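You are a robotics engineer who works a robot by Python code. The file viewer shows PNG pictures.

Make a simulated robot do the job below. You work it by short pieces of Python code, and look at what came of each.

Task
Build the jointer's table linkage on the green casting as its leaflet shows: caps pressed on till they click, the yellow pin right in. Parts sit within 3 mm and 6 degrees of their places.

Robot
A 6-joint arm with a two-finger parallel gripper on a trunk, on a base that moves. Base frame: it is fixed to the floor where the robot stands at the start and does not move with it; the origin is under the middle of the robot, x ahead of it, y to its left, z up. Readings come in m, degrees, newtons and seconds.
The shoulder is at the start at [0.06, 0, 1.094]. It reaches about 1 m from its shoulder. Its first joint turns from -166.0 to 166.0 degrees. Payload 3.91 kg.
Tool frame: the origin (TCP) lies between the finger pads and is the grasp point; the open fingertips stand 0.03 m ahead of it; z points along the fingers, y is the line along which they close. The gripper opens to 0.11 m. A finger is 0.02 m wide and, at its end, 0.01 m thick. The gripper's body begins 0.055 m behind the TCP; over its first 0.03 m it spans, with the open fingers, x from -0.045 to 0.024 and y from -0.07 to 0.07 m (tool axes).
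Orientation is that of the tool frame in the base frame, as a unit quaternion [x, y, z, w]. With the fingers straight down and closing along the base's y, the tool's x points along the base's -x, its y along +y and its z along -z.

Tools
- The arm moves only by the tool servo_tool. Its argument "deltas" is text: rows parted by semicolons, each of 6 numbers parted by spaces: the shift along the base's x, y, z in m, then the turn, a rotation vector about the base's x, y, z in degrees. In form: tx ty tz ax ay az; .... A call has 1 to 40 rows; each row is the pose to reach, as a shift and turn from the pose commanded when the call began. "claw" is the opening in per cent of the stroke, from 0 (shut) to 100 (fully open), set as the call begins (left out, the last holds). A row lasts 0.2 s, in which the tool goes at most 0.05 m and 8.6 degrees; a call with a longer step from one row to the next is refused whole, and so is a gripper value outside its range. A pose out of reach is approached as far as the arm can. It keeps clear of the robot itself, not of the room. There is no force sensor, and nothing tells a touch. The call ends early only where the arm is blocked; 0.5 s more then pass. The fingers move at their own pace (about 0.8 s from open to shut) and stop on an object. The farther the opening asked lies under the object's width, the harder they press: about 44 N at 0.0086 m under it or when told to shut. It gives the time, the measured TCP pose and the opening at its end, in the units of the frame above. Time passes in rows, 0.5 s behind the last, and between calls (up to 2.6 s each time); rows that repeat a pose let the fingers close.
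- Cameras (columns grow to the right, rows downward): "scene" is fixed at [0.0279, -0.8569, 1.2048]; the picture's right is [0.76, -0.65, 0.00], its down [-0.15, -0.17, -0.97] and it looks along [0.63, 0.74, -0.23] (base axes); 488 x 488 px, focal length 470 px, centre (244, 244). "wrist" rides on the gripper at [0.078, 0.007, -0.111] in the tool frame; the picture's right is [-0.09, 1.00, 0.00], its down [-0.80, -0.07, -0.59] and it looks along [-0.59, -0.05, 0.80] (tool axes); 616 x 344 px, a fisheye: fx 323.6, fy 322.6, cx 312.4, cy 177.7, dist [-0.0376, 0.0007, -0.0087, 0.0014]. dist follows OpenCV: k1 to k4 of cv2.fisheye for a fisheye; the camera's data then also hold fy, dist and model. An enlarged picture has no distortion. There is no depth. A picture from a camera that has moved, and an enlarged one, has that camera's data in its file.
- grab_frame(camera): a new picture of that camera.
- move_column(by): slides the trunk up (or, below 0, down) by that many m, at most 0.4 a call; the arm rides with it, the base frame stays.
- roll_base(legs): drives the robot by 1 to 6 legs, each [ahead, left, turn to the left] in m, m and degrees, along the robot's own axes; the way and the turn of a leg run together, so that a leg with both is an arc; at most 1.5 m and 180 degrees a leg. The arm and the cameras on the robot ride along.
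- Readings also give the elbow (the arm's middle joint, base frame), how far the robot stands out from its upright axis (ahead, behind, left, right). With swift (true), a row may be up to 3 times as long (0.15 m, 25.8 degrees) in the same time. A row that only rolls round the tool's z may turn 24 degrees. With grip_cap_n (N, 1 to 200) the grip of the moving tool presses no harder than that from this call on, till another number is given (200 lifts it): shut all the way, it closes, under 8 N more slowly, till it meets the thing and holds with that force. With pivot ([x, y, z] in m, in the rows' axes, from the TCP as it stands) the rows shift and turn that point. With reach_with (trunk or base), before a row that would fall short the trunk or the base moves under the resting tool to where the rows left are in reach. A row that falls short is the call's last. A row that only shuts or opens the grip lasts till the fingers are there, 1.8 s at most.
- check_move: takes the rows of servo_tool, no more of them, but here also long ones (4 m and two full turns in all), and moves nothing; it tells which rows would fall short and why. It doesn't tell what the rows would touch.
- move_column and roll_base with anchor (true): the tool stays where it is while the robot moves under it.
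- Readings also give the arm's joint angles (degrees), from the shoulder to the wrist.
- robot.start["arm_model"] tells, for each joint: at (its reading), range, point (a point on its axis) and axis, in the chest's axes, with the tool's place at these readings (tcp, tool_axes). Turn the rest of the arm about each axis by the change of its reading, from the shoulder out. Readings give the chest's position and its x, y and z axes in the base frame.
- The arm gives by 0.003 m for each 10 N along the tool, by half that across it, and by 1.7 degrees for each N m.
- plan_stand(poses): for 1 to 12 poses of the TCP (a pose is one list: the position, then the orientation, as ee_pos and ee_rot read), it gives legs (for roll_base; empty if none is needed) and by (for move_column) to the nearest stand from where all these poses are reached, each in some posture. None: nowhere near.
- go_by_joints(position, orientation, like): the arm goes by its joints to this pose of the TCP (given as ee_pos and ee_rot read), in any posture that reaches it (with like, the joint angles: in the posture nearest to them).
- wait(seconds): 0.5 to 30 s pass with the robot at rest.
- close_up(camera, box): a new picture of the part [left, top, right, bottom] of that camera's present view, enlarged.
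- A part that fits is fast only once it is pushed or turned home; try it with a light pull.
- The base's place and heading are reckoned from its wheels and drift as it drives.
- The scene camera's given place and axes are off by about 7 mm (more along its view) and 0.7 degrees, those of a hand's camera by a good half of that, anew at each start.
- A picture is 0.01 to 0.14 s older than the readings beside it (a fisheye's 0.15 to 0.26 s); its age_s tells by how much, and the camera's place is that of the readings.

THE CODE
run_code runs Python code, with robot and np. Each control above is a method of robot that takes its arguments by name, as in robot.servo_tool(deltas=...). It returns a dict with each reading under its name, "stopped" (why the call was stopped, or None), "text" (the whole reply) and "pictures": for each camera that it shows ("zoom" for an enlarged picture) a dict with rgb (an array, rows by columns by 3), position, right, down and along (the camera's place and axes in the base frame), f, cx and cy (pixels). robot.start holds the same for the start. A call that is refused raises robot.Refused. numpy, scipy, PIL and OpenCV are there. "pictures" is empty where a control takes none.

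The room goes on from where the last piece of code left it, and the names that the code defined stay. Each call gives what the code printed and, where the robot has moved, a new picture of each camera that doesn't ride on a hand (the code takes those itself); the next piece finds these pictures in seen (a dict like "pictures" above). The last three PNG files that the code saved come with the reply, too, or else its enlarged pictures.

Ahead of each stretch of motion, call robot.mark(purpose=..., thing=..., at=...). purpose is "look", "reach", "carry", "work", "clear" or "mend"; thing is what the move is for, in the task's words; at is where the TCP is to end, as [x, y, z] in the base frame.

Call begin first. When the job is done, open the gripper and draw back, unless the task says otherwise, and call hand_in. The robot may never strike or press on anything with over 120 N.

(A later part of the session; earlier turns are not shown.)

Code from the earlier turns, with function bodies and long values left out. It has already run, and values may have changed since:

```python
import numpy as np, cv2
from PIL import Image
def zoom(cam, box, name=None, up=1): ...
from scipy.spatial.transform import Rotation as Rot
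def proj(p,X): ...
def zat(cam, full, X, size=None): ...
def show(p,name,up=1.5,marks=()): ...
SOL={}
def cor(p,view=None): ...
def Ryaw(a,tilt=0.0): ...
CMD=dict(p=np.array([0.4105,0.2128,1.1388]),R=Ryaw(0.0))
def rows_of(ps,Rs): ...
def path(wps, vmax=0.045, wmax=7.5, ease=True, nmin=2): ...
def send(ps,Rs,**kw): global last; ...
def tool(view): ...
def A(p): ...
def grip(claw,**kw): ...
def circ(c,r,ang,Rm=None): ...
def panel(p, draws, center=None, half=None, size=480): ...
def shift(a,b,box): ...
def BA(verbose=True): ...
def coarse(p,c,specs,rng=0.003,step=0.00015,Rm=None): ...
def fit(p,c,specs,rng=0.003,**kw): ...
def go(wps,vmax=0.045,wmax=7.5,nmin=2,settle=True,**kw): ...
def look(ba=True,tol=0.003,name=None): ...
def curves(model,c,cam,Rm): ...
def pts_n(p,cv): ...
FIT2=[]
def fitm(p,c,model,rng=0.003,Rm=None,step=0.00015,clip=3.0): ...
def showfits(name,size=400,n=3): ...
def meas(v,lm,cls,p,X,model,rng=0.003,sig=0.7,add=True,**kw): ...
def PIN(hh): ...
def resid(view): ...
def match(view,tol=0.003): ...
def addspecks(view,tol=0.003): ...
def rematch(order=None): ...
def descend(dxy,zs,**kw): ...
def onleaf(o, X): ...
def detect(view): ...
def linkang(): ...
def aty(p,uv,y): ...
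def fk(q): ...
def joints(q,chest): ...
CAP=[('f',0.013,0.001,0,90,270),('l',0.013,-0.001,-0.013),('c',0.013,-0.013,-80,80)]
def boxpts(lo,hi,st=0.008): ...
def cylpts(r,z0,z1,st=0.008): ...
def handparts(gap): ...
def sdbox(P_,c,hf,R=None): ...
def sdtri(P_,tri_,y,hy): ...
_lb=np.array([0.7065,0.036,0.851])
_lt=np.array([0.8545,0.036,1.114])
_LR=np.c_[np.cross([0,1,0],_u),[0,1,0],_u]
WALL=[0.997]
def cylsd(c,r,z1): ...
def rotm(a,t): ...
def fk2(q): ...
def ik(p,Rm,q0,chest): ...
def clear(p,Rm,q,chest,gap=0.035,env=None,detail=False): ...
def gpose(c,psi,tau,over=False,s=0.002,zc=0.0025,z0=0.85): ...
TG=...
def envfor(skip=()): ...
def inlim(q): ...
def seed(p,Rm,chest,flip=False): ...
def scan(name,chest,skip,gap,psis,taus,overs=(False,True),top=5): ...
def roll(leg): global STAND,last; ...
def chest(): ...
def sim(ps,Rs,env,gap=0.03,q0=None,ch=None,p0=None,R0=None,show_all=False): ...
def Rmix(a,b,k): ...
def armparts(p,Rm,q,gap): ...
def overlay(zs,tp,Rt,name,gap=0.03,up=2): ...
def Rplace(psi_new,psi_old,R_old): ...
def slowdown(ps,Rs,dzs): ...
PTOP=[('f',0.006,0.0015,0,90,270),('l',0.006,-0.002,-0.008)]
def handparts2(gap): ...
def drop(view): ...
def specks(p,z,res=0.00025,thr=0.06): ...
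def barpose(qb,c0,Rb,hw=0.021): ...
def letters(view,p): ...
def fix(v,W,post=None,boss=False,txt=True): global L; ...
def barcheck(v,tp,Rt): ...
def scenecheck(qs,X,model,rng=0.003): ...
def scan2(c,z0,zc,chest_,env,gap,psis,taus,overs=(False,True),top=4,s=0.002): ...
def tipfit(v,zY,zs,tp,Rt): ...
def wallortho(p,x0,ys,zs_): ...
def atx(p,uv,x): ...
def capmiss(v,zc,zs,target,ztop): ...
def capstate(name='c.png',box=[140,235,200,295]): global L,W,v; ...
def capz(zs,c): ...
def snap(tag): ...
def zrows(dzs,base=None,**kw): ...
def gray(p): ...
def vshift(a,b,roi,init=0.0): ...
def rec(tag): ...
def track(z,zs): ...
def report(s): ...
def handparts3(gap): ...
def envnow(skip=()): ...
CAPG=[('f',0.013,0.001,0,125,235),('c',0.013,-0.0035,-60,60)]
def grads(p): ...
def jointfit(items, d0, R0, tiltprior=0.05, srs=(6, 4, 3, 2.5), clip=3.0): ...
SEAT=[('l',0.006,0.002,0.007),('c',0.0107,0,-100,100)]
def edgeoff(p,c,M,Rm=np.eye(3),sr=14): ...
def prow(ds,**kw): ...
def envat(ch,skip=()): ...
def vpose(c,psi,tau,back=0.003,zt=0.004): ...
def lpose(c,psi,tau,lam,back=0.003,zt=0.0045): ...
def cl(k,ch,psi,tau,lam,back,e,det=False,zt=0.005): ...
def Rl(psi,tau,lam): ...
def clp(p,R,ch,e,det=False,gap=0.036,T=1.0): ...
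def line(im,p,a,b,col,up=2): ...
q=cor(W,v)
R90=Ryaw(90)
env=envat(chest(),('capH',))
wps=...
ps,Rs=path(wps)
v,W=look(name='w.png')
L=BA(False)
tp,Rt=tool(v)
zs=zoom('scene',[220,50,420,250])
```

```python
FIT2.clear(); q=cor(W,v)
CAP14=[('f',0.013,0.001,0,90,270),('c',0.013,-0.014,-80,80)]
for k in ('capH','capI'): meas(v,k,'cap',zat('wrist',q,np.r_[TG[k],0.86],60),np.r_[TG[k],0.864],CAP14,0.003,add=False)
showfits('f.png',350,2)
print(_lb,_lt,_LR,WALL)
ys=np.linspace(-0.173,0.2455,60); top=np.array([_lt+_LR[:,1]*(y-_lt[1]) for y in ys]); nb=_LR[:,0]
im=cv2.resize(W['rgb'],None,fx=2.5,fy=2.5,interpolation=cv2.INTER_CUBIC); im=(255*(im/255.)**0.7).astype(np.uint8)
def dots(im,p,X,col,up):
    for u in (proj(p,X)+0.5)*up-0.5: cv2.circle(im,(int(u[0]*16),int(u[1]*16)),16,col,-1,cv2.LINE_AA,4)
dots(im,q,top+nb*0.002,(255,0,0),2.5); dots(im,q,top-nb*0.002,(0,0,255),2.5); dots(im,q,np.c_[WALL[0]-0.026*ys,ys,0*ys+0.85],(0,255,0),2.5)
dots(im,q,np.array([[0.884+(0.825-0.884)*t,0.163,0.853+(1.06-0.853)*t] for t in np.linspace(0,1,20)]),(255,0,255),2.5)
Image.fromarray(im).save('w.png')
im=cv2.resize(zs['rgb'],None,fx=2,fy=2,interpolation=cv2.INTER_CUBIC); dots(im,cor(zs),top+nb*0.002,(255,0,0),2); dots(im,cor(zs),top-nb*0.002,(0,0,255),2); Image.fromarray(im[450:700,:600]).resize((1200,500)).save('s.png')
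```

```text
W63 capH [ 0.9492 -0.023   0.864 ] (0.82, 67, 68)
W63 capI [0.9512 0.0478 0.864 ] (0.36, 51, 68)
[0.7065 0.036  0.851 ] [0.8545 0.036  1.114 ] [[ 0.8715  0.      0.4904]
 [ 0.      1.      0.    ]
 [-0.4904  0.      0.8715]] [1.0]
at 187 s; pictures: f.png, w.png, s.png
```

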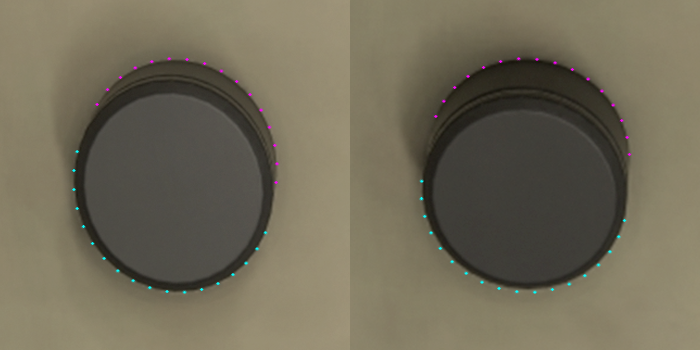

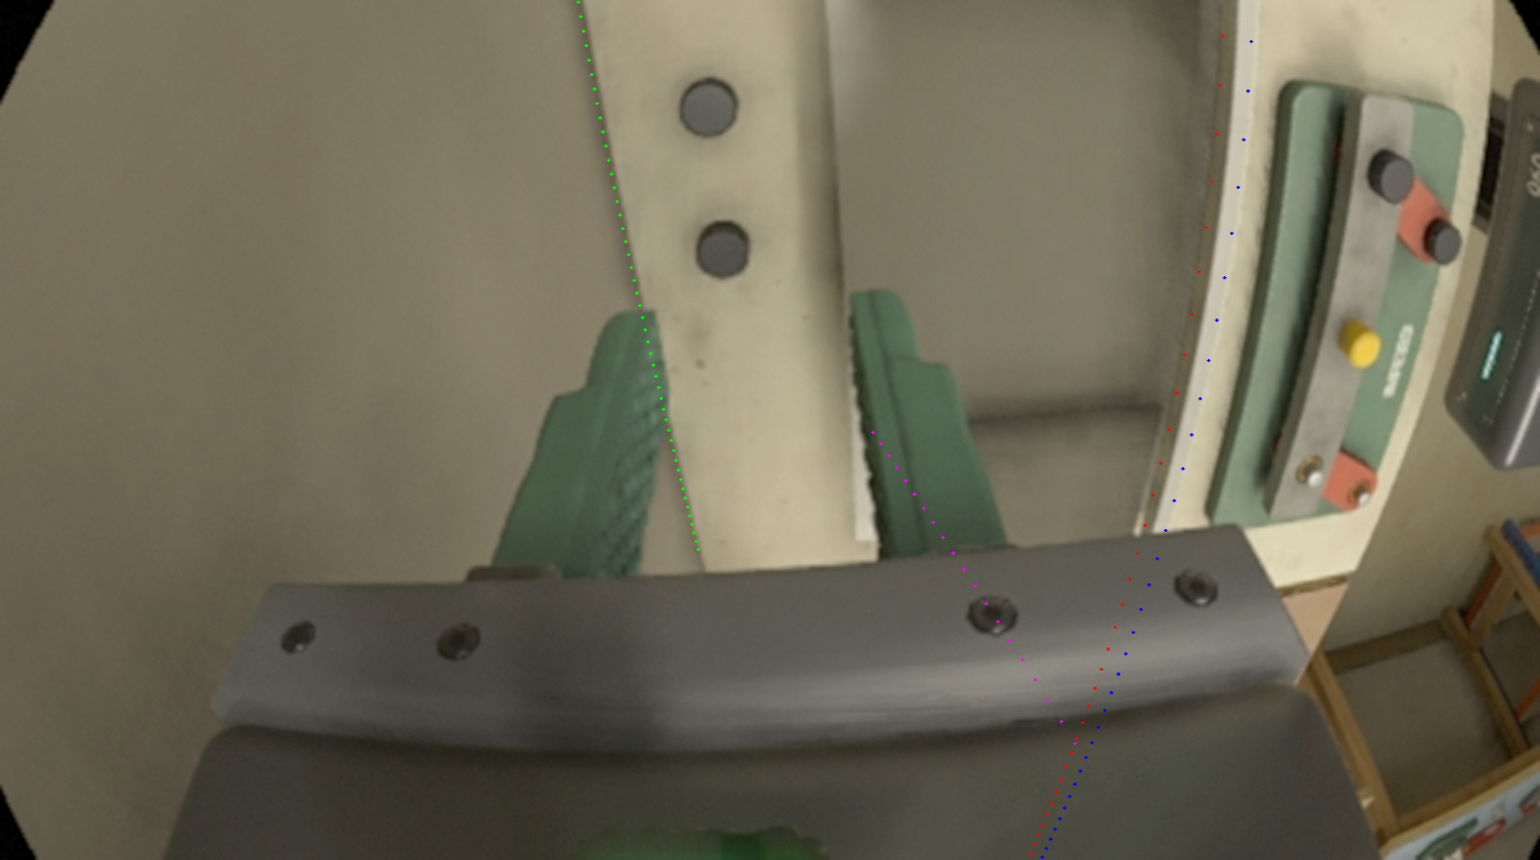

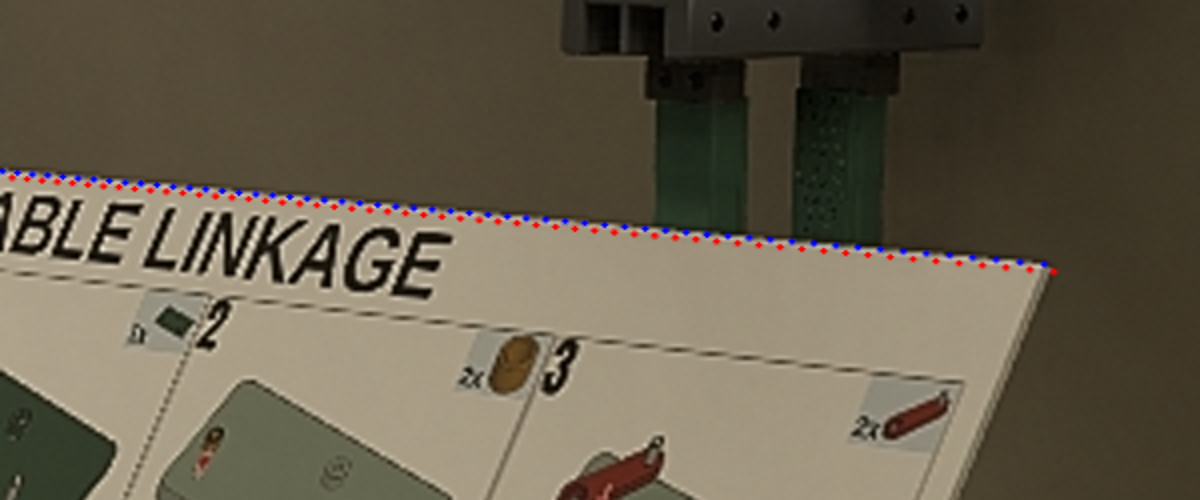

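```python
OFF=tp-CMD['p']; OFF[2]=0.0003
def slot(y,lam=0.0,tau=0.0):
    return [((0.9275,y,1.055),Rl(90,0,0)),((0.9265,y,1.005),Rl(90,0,0)),((0.922,y,0.965),Rl(82,0,0)),((0.922,y,0.938),Rl(63,0,0.2*lam)),((0.9285,y,0.922),Rl(42,0,0.5*lam)),((0.9365,y,0.916),Rl(20,0.5*tau,0.8*lam)),((0.940,y,0.912),Rl(1.5,tau,lam))]
wps=[(A(p),R) for p,R in slot(-0.0225,0,0.7)]
ps,Rs=path(wps,vmax=0.035)
env=envat(chest(),('capH',))
sim([p+OFF for p in ps],Rs,env,0.037,p0=tp,show_all=True)
```

```text
0 [ 0.926 -0.021  1.084] True True [  0.  43.   0.  70.  -0.  67. -90.] [('body/wall', 17), ('body/board', 29), ('fing/board', 35)]
1 [ 0.927 -0.022  1.051] True True [  1.  45.   0.  71.  -0.  63. -90.] [('body/board', 14), ('body/wall', 15), ('hous/wall', 35)]
2 [ 0.927 -0.022  1.018] True True [  1.  48.   0.  73.  -0.  59. -90.] [('body/board', 14), ('body/wall', 16), ('hous/wall', 35)]
3 [ 0.924 -0.022  0.985] True True [  1.  50.   0.  74.  -0.  55. -88.] [('body/board', 14), ('body/wall', 17), ('neck/board', 35)]
4 [ 0.922 -0.022  0.961] True True [  1.  52.   0.  75.  -0.  52. -81.] [('body/wall', 18), ('body/board', 24), ('neck/board', 32)]
5 [ 0.922 -0.022  0.949] True True [  1.  53.   0.  76.  -0.  51. -74.] [('body/wall', 17), ('cam/board', 30), ('body/board', 30)]
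6 [ 0.922 -0.022  0.941] True True [  1.  54.   0.  76.  -0.  50. -67.] [('body/wall', 17), ('cam/board', 27), ('neck/board', 31)]
7 [ 0.922 -0.022  0.934] True True [  1.  55.   0.  76.  -0.  49. -60.] [('body/wall', 17), ('cam/board', 21), ('cam/gus', 28)]
8 [ 0.925 -0.022  0.928] True True [  1.  56.   0.  75.  -0.  49. -52.] [('cam/gus', 13), ('cam/board', 16), ('body/wall', 17)]
9 [ 0.927 -0.022  0.923] True True [  1.  56.   0.  75.  -0.  49. -45.] [('cam/gus', 10), ('cam/board', 15), ('body/wall', 17)]
10 [ 0.93  -0.022  0.92 ] True True [  1.  57.   0.  74.  -0.  49. -38.] [('cam/gus', 12), ('cam/board', 13), ('body/wall', 17)]
11 [ 0.933 -0.022  0.918] True True [  1.  57.   0.  74.  -0.  49. -31.] [('cam/board', 11), ('cam/gus', 13), ('body/wall', 18)]
12 [ 0.935 -0.022  0.917] True True [  1.  58.   0.  73.  -0.  49. -24.] [('cam/board', 11), ('cam/gus', 15), ('box/wall', 16)]
13 [ 0.937 -0.022  0.915] True True [  1.  58.   0.  73.  -0.  49. -17.] [('cam/board', 12), ('box/wall', 15), ('body/wall', 24)]
14 [ 0.939 -0.022  0.914] True True [  1.  58.   0.  73.  -0.  49. -10.] [('cam/board', 13), ('box/wall', 14), ('hous/wall', 26)]
15 [ 0.94  -0.022  0.912] True True [ 1. 58.  0. 73. -0. 48. -4.] [('box/wall', 14), ('cam/board', 15), ('hous/wall', 25)]
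16 [ 0.94  -0.022  0.912] True True [ 1. 58.  0. 73. -0. 48. -2.] [('box/wall', 15), ('cam/board', 16), ('hous/wall', 25)]
rows 17 max joint step 7.1 worst (10, 9, [('cam/gus', 10), ('cam/board', 15), ('body/wall', 17)]) end [('box/wall', 15), ('cam/board', 16), ('hous/wall', 25)] [ 1. 58.  0. 73. -0. 48. -2.]
at 187 s; pictures: none, as the robot has not moved
```

```python
send(ps,Rs)
v,W=look(name='w.png'); L=BA(False); tp,Rt=tool(v); print(tp,tp-CMD['p'],np.degrees((Rt*CMD['R'].inv()).as_rotvec()),chest(),[(x[0],x[2]) for x in resid(v)])
zs=zoom('scene',[240,110,400,270]); overlay(zs,tp,Rt,'o.png',gap=0.0368,up=2)
q=cor(W,v); FIT2.clear()
for k in ('capH','capI'): meas(v,k,'cap',zat('wrist',q,np.r_[TG[k],0.858],80),np.r_[TG[k],0.864],CAP14+[('l',0.013,-0.005,-0.012)],0.003,add=False)
showfits('f.png',350,2)
```

```text
t 190.8 cmd [ 0.9346 -0.0247  0.9117] err mm [6.1 3.9 0.6] rot [ 0.01 -0.1   0.22] gap 0.0368 trunk [-0.538, 0.002] q [0.5, 58.2, 0.0, 72.7, 0.0, 48.2, -2.2]
W64 specks (10, 11, array([-0.7,  0.8]))
[ 0.9393 -0.0212  0.9125] [0.0046 0.0035 0.0008] [-0.0748 -0.0876  0.4403] [0.2986 0.0481 1.1235] [('k72', [-0.1, 0.5]), ('k73', [0.3, 0.1]), ('k70', [-0.2, -0.2]), ('k94', [-0.1, 0.3]), ('k68', [0.3, -0.1]), ('k69', [-0.1, -0.0]), ('k108', [0.1, -0.3]), ('k116', [0.0, -0.0]), ('k110', [0.0, -0.2]), ('k112', [-0.0, 0.0])]
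W64 capH [ 0.9487 -0.0226  0.864 ] (0.66, 60, 96)
W64 capI [0.9507 0.0476 0.864 ] (0.48, 58, 96)
at 191 s; pictures: scene, w.png, o.png, f.png
```

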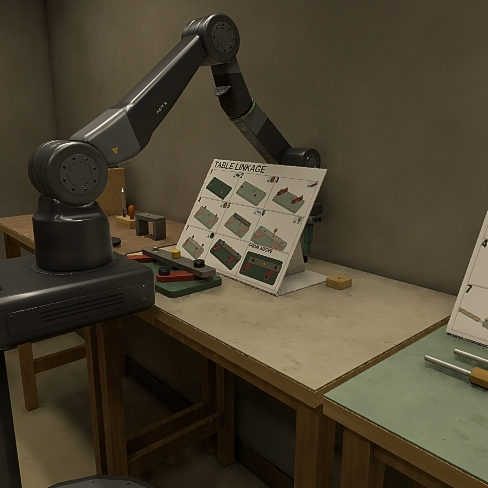

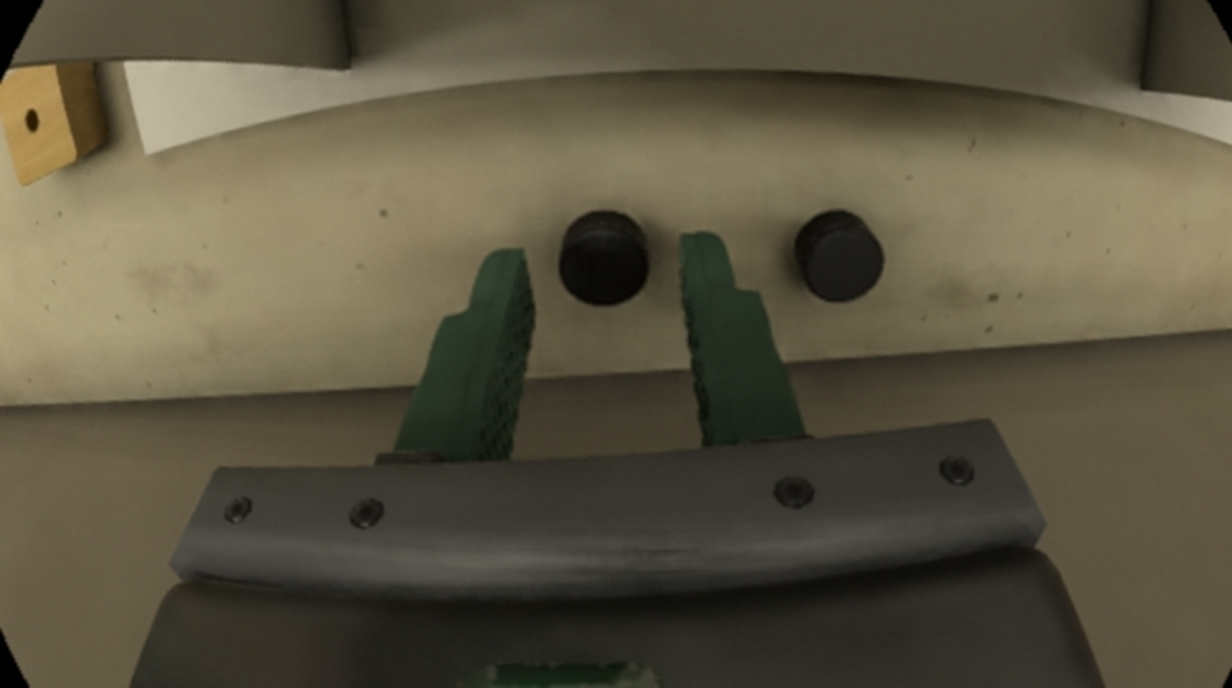

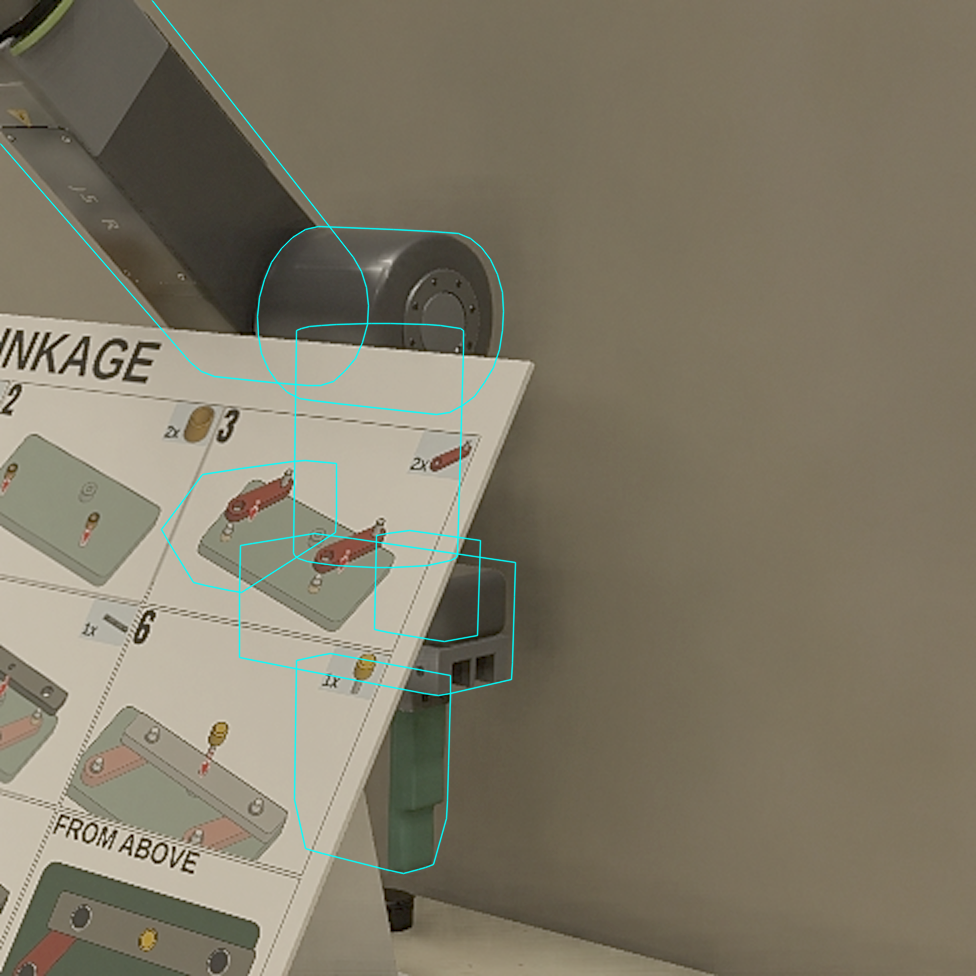

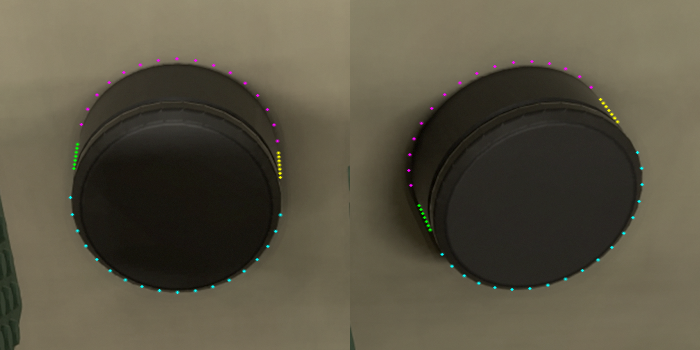

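```python
OFF=tp-CMD['p']; print(OFF)
pg,Rg=lpose((0.949,-0.0226),1.5,0.7,0,0.004,0.0042); print(pg,Rg.as_matrix()[:,2],np.degrees((Rg*CMD['R'].inv()).as_rotvec()))
p0=CMD['p'].copy(); p1=A(pg)
ks=[0.3,0.62,0.85,1.0,1.0]
ps=[np.r_[p0[:2]+(p1[:2]-p0[:2])*min(1,k/0.62),p0[2]+(p1[2]-p0[2])*k] for k in ks]
sim([p+OFF for p in ps],[Rg]*len(ps),env,0.037,p0=tp,show_all=True)
send(ps,[Rg]*len(ps))
v,W=look(name='w.png'); L=BA(False); tp,Rt=tool(v); print(tp,tp-pg,tp-CMD['p'],np.degrees((Rt*CMD['R'].inv()).as_rotvec()))
q=cor(W,v); FIT2.clear(); c=meas(v,'capH','cap',zat('wrist',q,np.r_[TG['capH'],0.858],90),np.r_[TG['capH'],0.863],CAP,0.003,add=False); print('cap in tool',Rt.inv().apply(c-tp))
zs=zoom('scene',[240,110,400,270]); overlay(zs,tp,Rt,'o.png',gap=0.0368,up=2); showfits('f.png',400,1)
```

```text
[0.0046 0.0035 0.0008]
[ 0.9446 -0.0227  0.8843] [ 0.0122  0.0003 -0.9999] [0.0183 0.0002 0.0001]
0 [ 0.942 -0.022  0.904] True True [ 0. 59.  0. 72. -0. 48. -2.] [('box/wall', 14), ('fore/board', 21), ('cam/board', 21)]
1 [ 0.945 -0.023  0.895] True True [ 1. 61.  0. 71. -0. 47. -2.] [('box/wall', 11), ('fore/board', 17), ('hous/wall', 20)]
2 [ 0.945 -0.023  0.889] True True [ 1. 61.  0. 71. -0. 47. -2.] [('box/wall', 11), ('fore/board', 15), ('hous/wall', 20)]
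3 [ 0.945 -0.023  0.884] True True [ 1. 62.  0. 71. -0. 46. -2.] [('box/wall', 11), ('fore/board', 12), ('hous/wall', 20)]
4 [ 0.945 -0.023  0.884] True True [ 1. 62.  0. 71. -0. 46. -2.] [('fore/board', 11), ('box/wall', 11), ('hous/wall', 20)]
rows 5 max joint step 1.2 worst (11, 1, [('box/wall', 11), ('fore/board', 17), ('hous/wall', 20)]) end [('fore/board', 11), ('box/wall', 11), ('hous/wall', 20)] [ 1. 62.  0. 71. -0. 46. -2.]
t 191.8 cmd [ 0.94   -0.0262  0.8835] err mm [ 5.9  2.4 -0.4] rot [-0.01  0.13  0.33] gap 0.0368 trunk [-0.538, 0.002] q [0.8, 61.5, 0.0, 71.4, 0.0, 46.2, -2.5]
W65 specks (6, 8, array([2.8, 4.2]))
[ 0.9458 -0.0227  0.8854] [0.0012 0.     0.0011] [0.0058 0.0035 0.0019] [ 0.1781 -0.0237  0.3362]
W65 capH [ 0.9493 -0.0224  0.863 ] (0.57, 47, 96)
cap in tool [-0.0032  0.0001  0.0225]
at 192 s; pictures: scene, w.png, o.png, f.png
```

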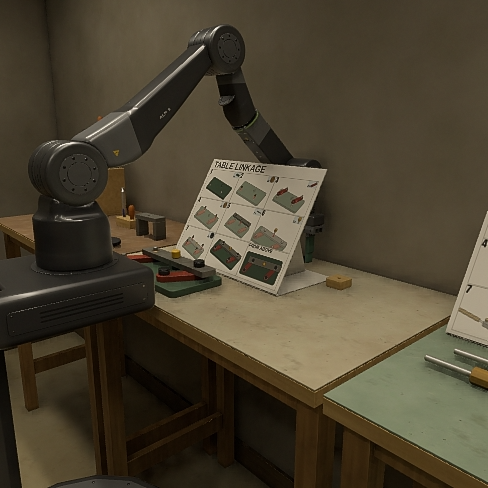

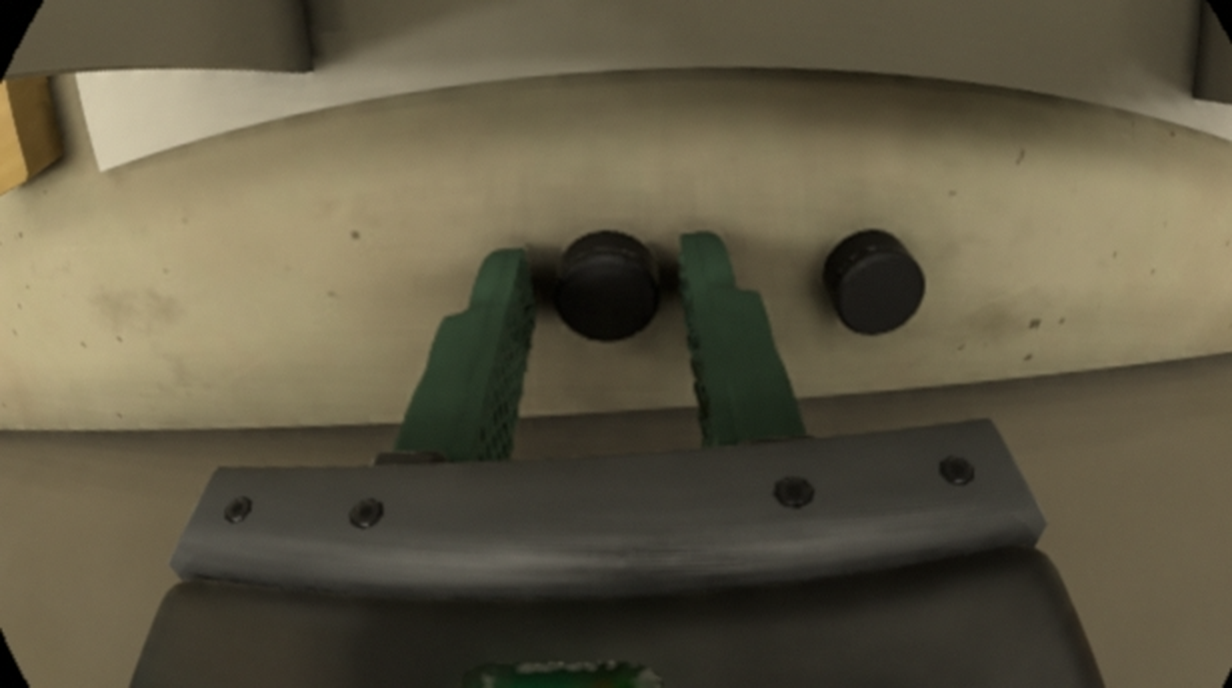

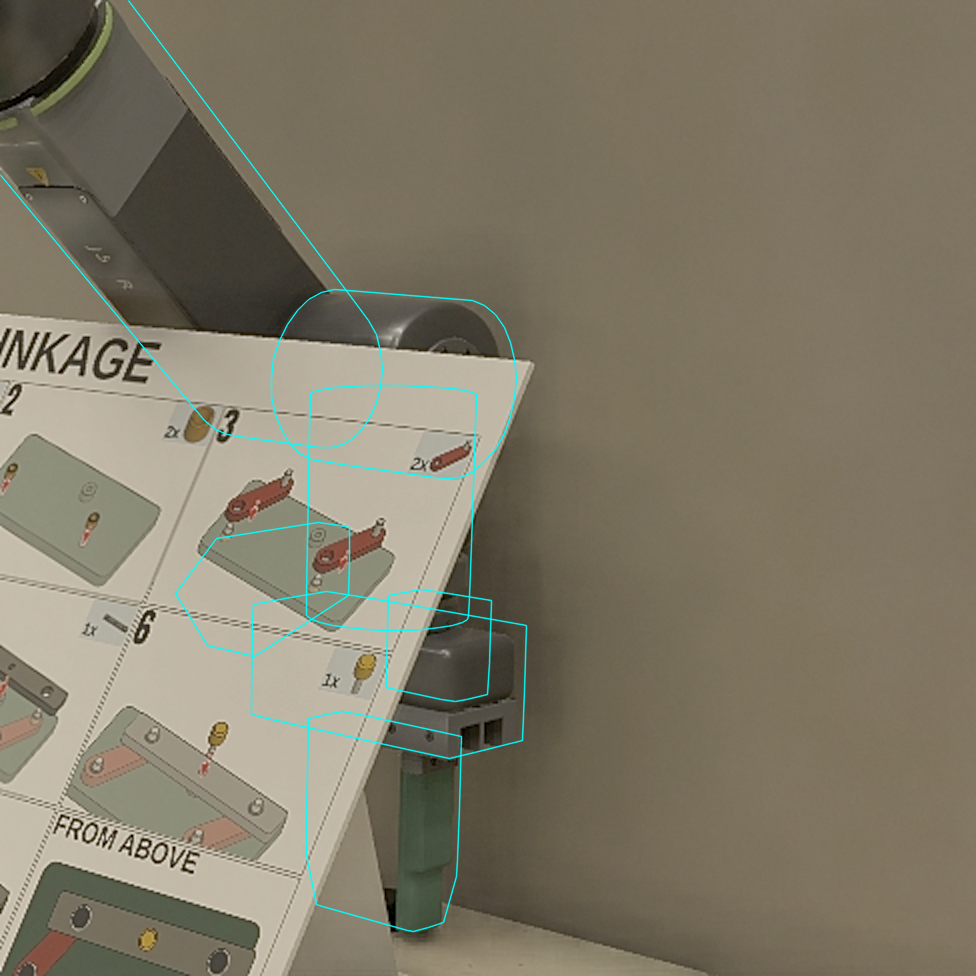

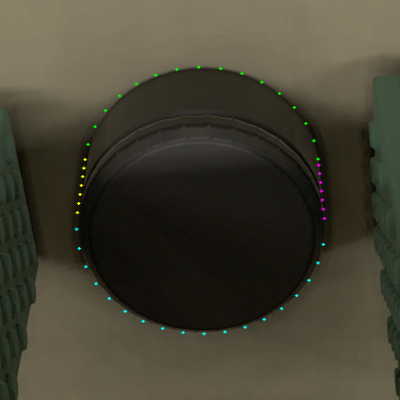

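```python
p1=CMD['p']+[0,0,-0.0015]
send([p1]*4,[Rg]*4,claw=0)
v,W=look(name='w.png'); L=BA(False); tp,Rt=tool(v); print(tp,tp-pg,tp-CMD['p'],np.degrees((Rt*CMD['R'].inv()).as_rotvec()))
zc=zoom('wrist',[250,85,360,195]); FIT2.clear(); c=meas(v,'capH','cap',zc,np.r_[0.9493,-0.0224,0.863],CAPG,0.002,add=False); HELD=Rt.inv().apply(c-tp); RH=Rt.inv(); print('held',HELD)
showfits('f.png',600,1)
```

```text
t 192.7 cmd [ 0.94   -0.0262  0.882 ] err mm [6.4 1.7 1.2] rot [-0.01  0.13  0.33] gap 0.025 trunk [-0.538, 0.002] q [0.8, 61.7, 0.0, 71.4, 0.0, 46.1, -2.6]
W66 specks (8, 8, array([ 0.5, -1.3]))
[ 0.9441 -0.0236  0.8822] [-0.0006 -0.0009 -0.0022] [0.0041 0.0026 0.0001] [0.01   0.1148 0.2575]
W66 capH [ 0.9492 -0.0234  0.863 ] (0.47, 39, 46)
held [-0.0049  0.      0.0192]
at 193 s; pictures: scene, w.png, f.png
```

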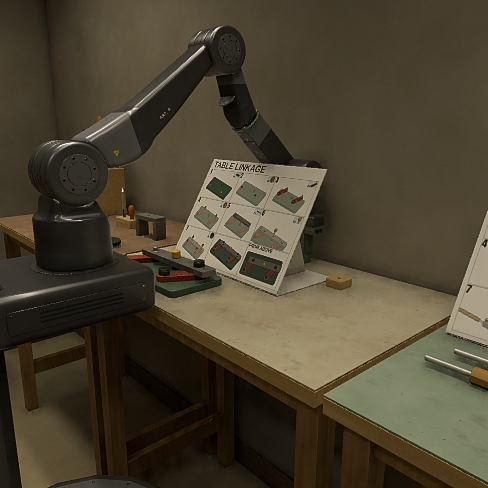

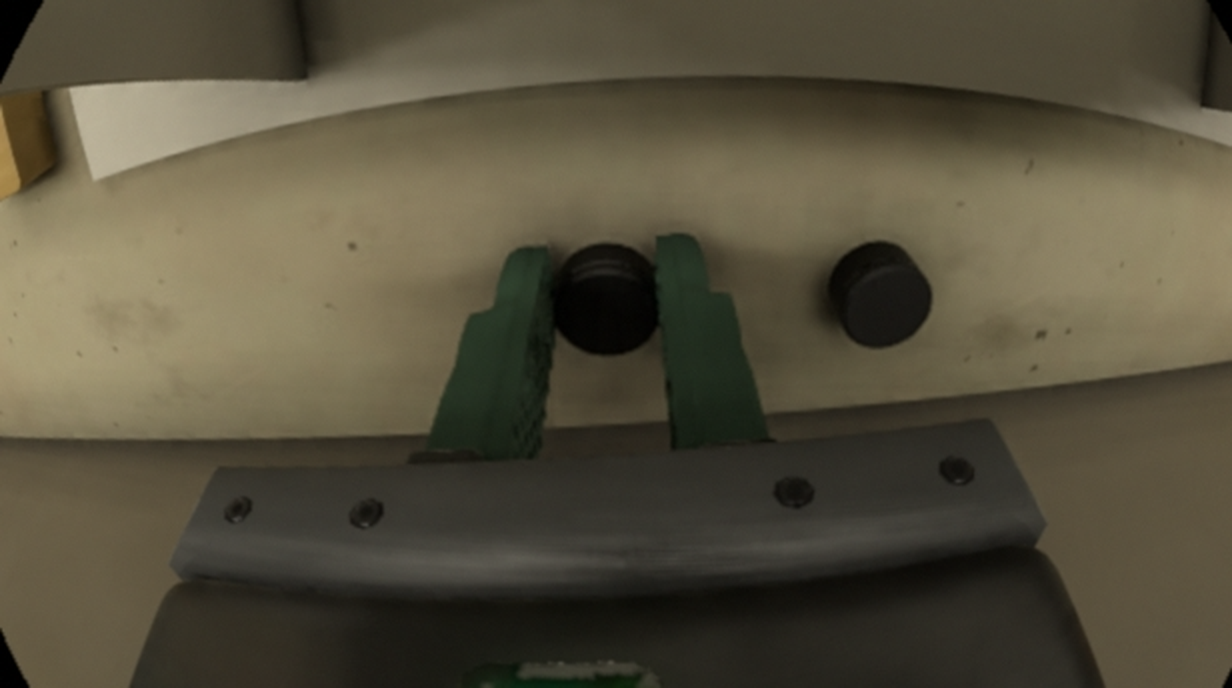

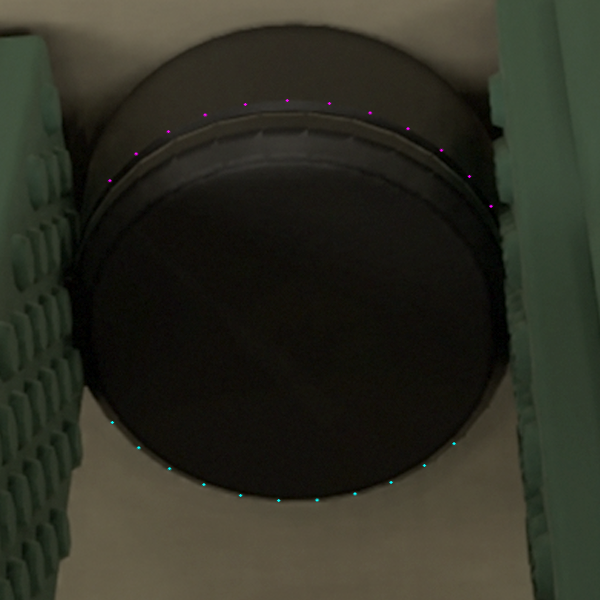

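```python
OFF=np.array([0.0046,0.0028,0.0]); TG.pop('capH',None); env=envat(chest())
Rp=Rot.from_euler('z',88.5,degrees=True)*Rt*(Rt*CMD['R'].inv()).inv()   # commanded attitude that keeps the cap level
Rp=Rplace(90,1.5,CMD['R']); print(Rp.as_matrix()[:,2])
hov=np.r_[0.6162,0.1843,0.9245]-Rp.apply(HELD); OFF2=np.array([0.004,0.0005,0.001])
y=-0.0225
out=[(A(p),R) for p,R in slot(y,0,0.7)[::-1]]
wps=[(A((0.9438,y,0.897)),None)]+out+[(A((0.924,y,1.11)),R90),(A((0.915,-0.018,1.16)),R90),((0.87,0.005,1.192),R90),((0.78,0.07,1.18),R90),((0.675,0.148,1.09),Rp),(hov-OFF2+[0.002,-0.001,0.04],Rp),(hov-OFF2+[0,0,0.009],Rp)]
ps,Rs=path(wps,vmax=0.045); ps,Rs=slowdown(ps,Rs,[0.006,0.009,0.009])
sim([p+OFF for p in ps],Rs,env,0.026,p0=tp,show_all=True)
```

```text
[-0.      0.0122 -0.9999]
0 [ 0.942 -0.022  0.904] True True [ 1. 59.  0. 72. -0. 48. -2.] [('box/wall', 12), ('fore/board', 15), ('hous/wall', 22)]
1 [ 0.938 -0.022  0.915] True True [ 1. 58.  0. 73. -0. 48. -8.] [('cam/board', 13), ('box/wall', 15), ('fore/board', 27)]
2 [ 0.937 -0.022  0.915] True True [  1.  58.   0.  73.  -0.  49. -15.] [('cam/board', 12), ('box/wall', 15), ('fore/board', 27)]
3 [ 0.936 -0.022  0.916] True True [  1.  58.   0.  73.  -0.  49. -23.] [('cam/board', 11), ('box/wall', 15), ('body/wall', 25)]
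4 [ 0.933 -0.022  0.918] True True [  1.  57.   0.  74.  -0.  49. -30.] [('cam/board', 11), ('box/wall', 16), ('cam/gus', 16)]
5 [ 0.93  -0.022  0.92 ] True True [  1.  57.   0.  74.  -0.  49. -37.] [('cam/board', 11), ('cam/gus', 14), ('body/wall', 18)]
6 [ 0.928 -0.022  0.923] True True [  1.  57.   0.  75.  -0.  49. -45.] [('cam/gus', 12), ('cam/board', 14), ('body/wall', 17)]
7 [ 0.925 -0.022  0.928] True True [  1.  56.   0.  75.  -0.  49. -52.] [('cam/gus', 10), ('cam/board', 15), ('body/wall', 17)]
8 [ 0.922 -0.022  0.934] True True [  1.  55.   0.  76.  -0.  49. -59.] [('cam/gus', 17), ('body/wall', 17), ('cam/board', 17)]
9 [ 0.922 -0.022  0.941] True True [  1.  54.   0.  76.  -0.  50. -67.] [('body/wall', 17), ('cam/board', 21), ('cam/gus', 28)]
10 [ 0.922 -0.022  0.95 ] True True [  1.  53.   0.  76.  -0.  51. -74.] [('body/wall', 17), ('cam/board', 27), ('neck/board', 31)]
11 [ 0.922 -0.022  0.963] True True [  1.  52.   0.  75.  -0.  52. -81.] [('body/wall', 17), ('body/board', 30), ('cam/board', 30)]
12 [ 0.925 -0.022  0.988] True True [  1.  50.   0.  74.  -0.  56. -89.] [('body/wall', 17), ('body/board', 19), ('neck/board', 34)]
13 [ 0.927 -0.022  1.032] True True [  1.  47.   0.  72.  -0.  61. -90.] [('body/board', 13), ('body/wall', 17), ('neck/board', 35)]
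14 [ 0.927 -0.022  1.076] True True [  1.  43.   0.  70.  -0.  66. -90.] [('body/board', 14), ('body/wall', 16), ('hous/wall', 35)]
15 [ 0.923 -0.022  1.12 ] True True [  0.  40.   0.  68.  -0.  72. -90.] [('body/wall', 18), ('hous/wall', 37), ('fing/board', 40)]
16 [ 0.914 -0.017  1.163] True True [ -0.  36.   0.  67.  -0.  77. -90.] [('body/wall', 25), ('fing/board', 39), ('hous/wall', 44)]
17 [0.885 0.001 1.19 ] True True [ -2.  31.   0.  70.  -0.  78. -88.] [('fing/board', 39), ('body/wall', 43), ('hous/wall', 64)]
18 [0.849 0.026 1.191] True True [ -5.  27.   0.  77.  -0.  76. -85.] [('fing/board', 45), ('body/wall', 75), ('hous/wall', 95)]
19 [0.813 0.052 1.186] True True [ -9.  22.   0.  84.  -0.  74. -81.] [('fing/board', 43), ('body/wall', 110), ('hous/wall', 128)]
20 [0.778 0.077 1.178] True True [-13.  19.   0.  90.  -0.  71. -77.] [('fing/board', 50), ('body/board', 122), ('fing/gus', 126)]
21 [0.747 0.102 1.16 ] True True [-17.  16.   0.  96.   0.  67. -73.] [('fing/board', 71), ('fing/gus', 108), ('body/board', 114)]
22 [0.718 0.124 1.135] True True [-22.  15.   0. 102.   0.  62. -68.] [('fing/board', 86), ('fing/gus', 98), ('body/board', 108)]
23 [0.692 0.143 1.105] True True [-27.  16.   0. 108.   1.  56. -64.] [('fing/board', 96), ('fing/gus', 101), ('body/board', 109)]
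24 [0.666 0.158 1.073] True True [-31.  17.   0. 113.   1.  49. -60.] [('fing/board', 104), ('fing/gus', 107), ('body/board', 116)]
25 [0.641 0.17  1.039] True True [-35.  20.   0. 119.   1.  41. -55.] [('fing/board', 110), ('fing/gus', 112), ('body/board', 122)]
26 [0.622 0.179 1.   ] True True [-39.  25.   0. 123.   1.  32. -52.] [('fing/ypin', 87), ('fing/board', 109), ('fing/gus', 111)]
27 [0.617 0.181 0.967] True True [-40.  30.   0. 124.   1.  25. -51.] [('fing/ypin', 74), ('fing/board', 98), ('fing/gus', 100)]
28 [0.617 0.181 0.952] True True [-40.  33.   0. 125.   1.  21. -51.] [('fing/ypin', 72), ('fing/board', 91), ('fing/gus', 93)]
29 [0.617 0.181 0.946] True True [-40.  35.   0. 125.   1.  20. -51.] [('fing/ypin', 72), ('fing/board', 89), ('fing/gus', 91)]
30 [0.617 0.181 0.943] True True [-40.  35.   0. 125.   1.  20. -51.] [('fing/ypin', 72), ('fing/board', 87), ('fing/gus', 89)]
31 [0.617 0.181 0.943] True True [-40.  35.   0. 125.   1.  20. -51.] [('fing/ypin', 72), ('fing/board', 86), ('fing/gus', 88)]
rows 32 max joint step 9.2 worst (10, 7, [('cam/gus', 10), ('cam/board', 15), ('body/wall', 17)]) end [('fing/ypin', 72), ('fing/board', 86), ('fing/gus', 88)] [-40.  35.   0. 125.   1.  20. -51.]
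at 193 s; pictures: none, as the robot has not moved
```

```python
robot.mark(purpose='carry',thing='third black cap to the left link pin',at=[float(x) for x in hov-[0,0,0.015]])
send(ps,Rs)
v,W=look(name='w.png'); L=BA(False); tp,Rt=tool(v); print(tp,tp-hov,tp-CMD['p'],np.degrees((Rt*CMD['R'].inv()).as_rotvec()),[(x[0],x[2]) for x in resid(v)])
zc=zoom('wrist',[245,70,365,190]); show(zc,'c.png',1.3)
zs=zoom('scene',[130,220,180,270]); show(zs,'z.png',1.6)
```

```text
t 199.2 cmd [0.6122 0.1787 0.9426] err mm [ 4.7  1.2 -0.3] rot [ 0.03 -0.08  0.16] gap 0.025 trunk [-0.538, 0.002] q [-39.5, 35.0, 0.0, 125.0, 1.7, 19.3, -52.3]
W67 specks (4, 4, array([-0. ,  2.7]))
[0.6155 0.1796 0.9438] [-0.0008  0.0004  0.0002] [0.0032 0.0009 0.0012] [ 0.0548 -0.1106  0.064 ] [('k31', [-0.4, -0.1]), ('k32', [-0.3, -0.0]), ('k27', [0.7, 0.5]), ('k99', [-0.1, 0.1])]
at 199 s; pictures: scene, w.png, c.png, z.png
```

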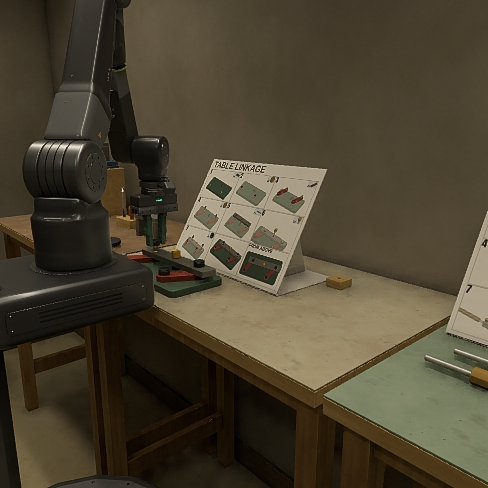

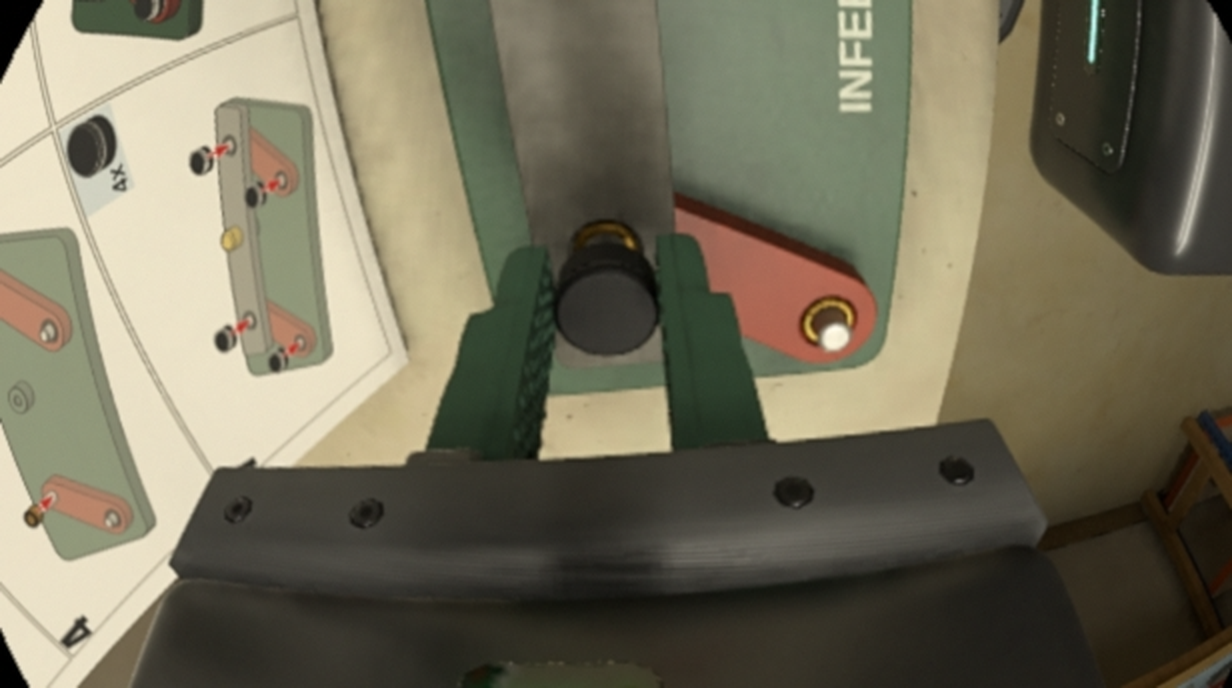

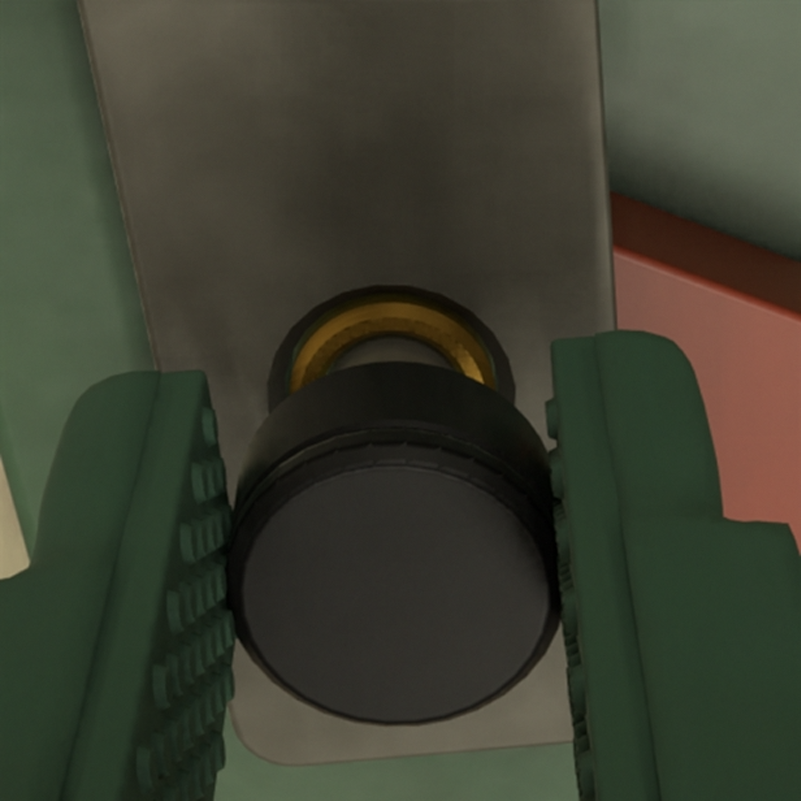

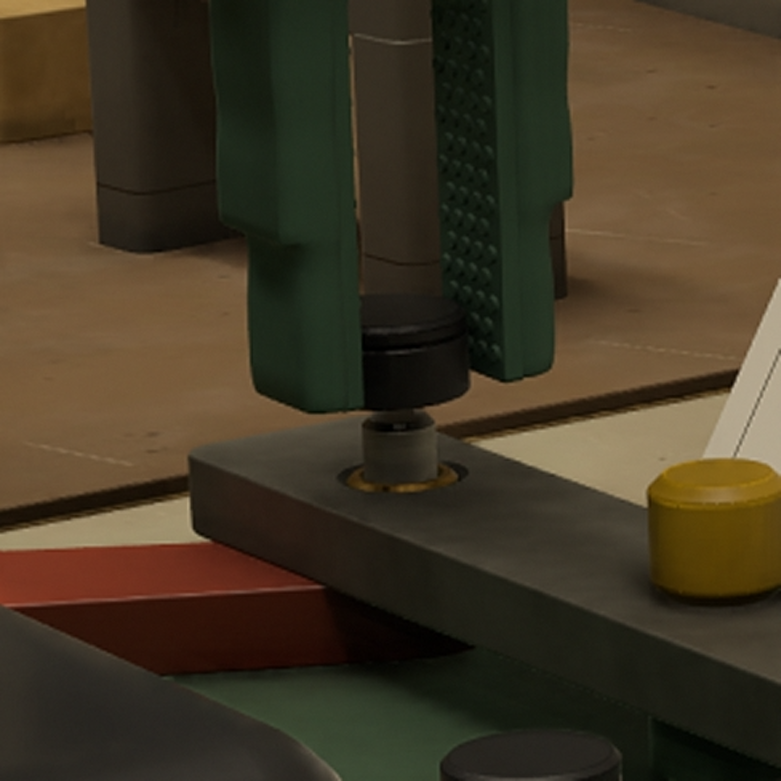

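```python
FIT2.clear(); tp,Rt=fix(v,W,post=['postL'],txt=False)
Rc=(Rt*RH).as_matrix()
CW=[('f',0.013,0.001,0,115,245),('c',0.013,-0.013,-55,55)]
cc=meas(v,'cap','',zc,tp+Rt.apply(HELD),CW,0.002,add=False,Rm=Rc)
hc=meas(v,'seat','',zc,np.r_[0.6162,0.1843,0.8958],[('c',0.0107,0,-85,85)],0.0015,add=False)
print('held',Rt.inv().apply(cc-tp),'axis',Rc[:,2],'miss',hc-cc)
qs=cor(zs); hs,st=fitm(qs,np.r_[hc[:2],0.8958],SEAT,0.002); print(hs,st)
CS=[('l',0.013,-0.005,-0.012,(1,)),('c',0.013,-0.013,-30,80)]
d,Rm=jointfit([(cor(zc,v),hc,CW),(qs,hs,CS)],cc-hc,Rc,tiltprior=0.02)
print('scene offs',edgeoff(qs,hs+d,[('l',0.013,-0.005,-0.011,(1,)),('c',0.013,-0.013,-20,30)],Rm,sr=8),'pin',edgeoff(qs,hs,[('l',0.006,0.002,0.007)],sr=6))
showfits('f.png',420,3)
```

```text
W67 postL [0.5459 0.2221 0.8915] (0.38, 61, 64)
tool [0.6156 0.1797 0.9439] [0.0033 0.0011 0.0013] [ 0.0127 -0.0933  0.064 ] []
W67 cap [0.6155 0.185  0.9248] (0.59, 48, 48)
W67 seat [0.6162 0.1838 0.8958] (0.19, 34, 34)
held [-0.005   0.0001  0.0192] axis [-0.0019 -0.0022  1.    ] miss [ 0.0006 -0.0011 -0.029 ]
[0.6155 0.1835 0.8958] (0.37, 67, 68)
d mm [-0.58  1.49 28.53] axis [0.001  0.0066 1.    ] bottom [-0.59  1.4  15.53] res 0.26 66 86
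scene offs [0.11, 1.47] pin [0.05, -0.05]
at 199 s; pictures: f.png
```

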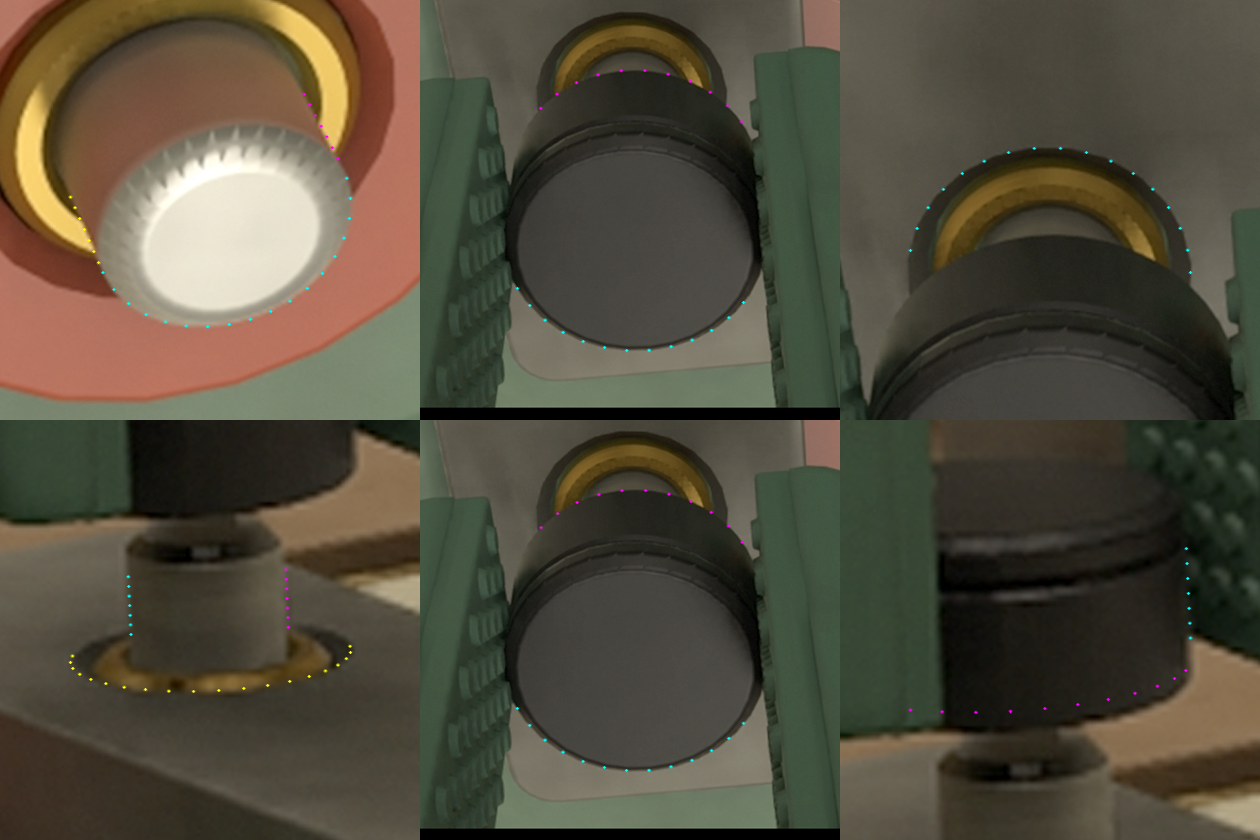

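```python
FIT2.clear()
d,Rm=jointfit([(cor(zc,v),hc,CW),(qs,hs,CS)],d+[0,0.0008,-0.0014],Rc,tiltprior=0.02)
print('scene offs',edgeoff(qs,hs+d,[('l',0.013,-0.005,-0.011,(1,)),('c',0.013,-0.013,-20,30),('f',0.013,0.001,0,150,200)],Rm,sr=8))
print('wrist offs',edgeoff(cor(zc,v),hc+d,[('f',0.013,0.001,0,115,135),('f',0.013,0.001,0,165,195),('f',0.013,0.001,0,225,245),('c',0.013,-0.013,-15,15)],Rm,sr=8))
print('held',Rt.inv().apply(hc+d-tp))
CS2=CS+[('f',0.013,0.001,0,120,200)]; FIT2.append((qs,curves(CS2,hs+d,np.array(qs['position']),Rm)))
showfits('f.png',500,3)
```

```text
d mm [-0.44  1.38 27.7 ] axis [-0.008  -0.0654  0.9978] bottom [-0.34  2.23 14.73] res 0.31 79 86
scene offs [0.05, 0.05, -0.63]
wrist offs [0.06, 0.0, 0.32, 0.0]
held [-0.0052 -0.0001  0.0205]
at 199 s; pictures: f.png
```

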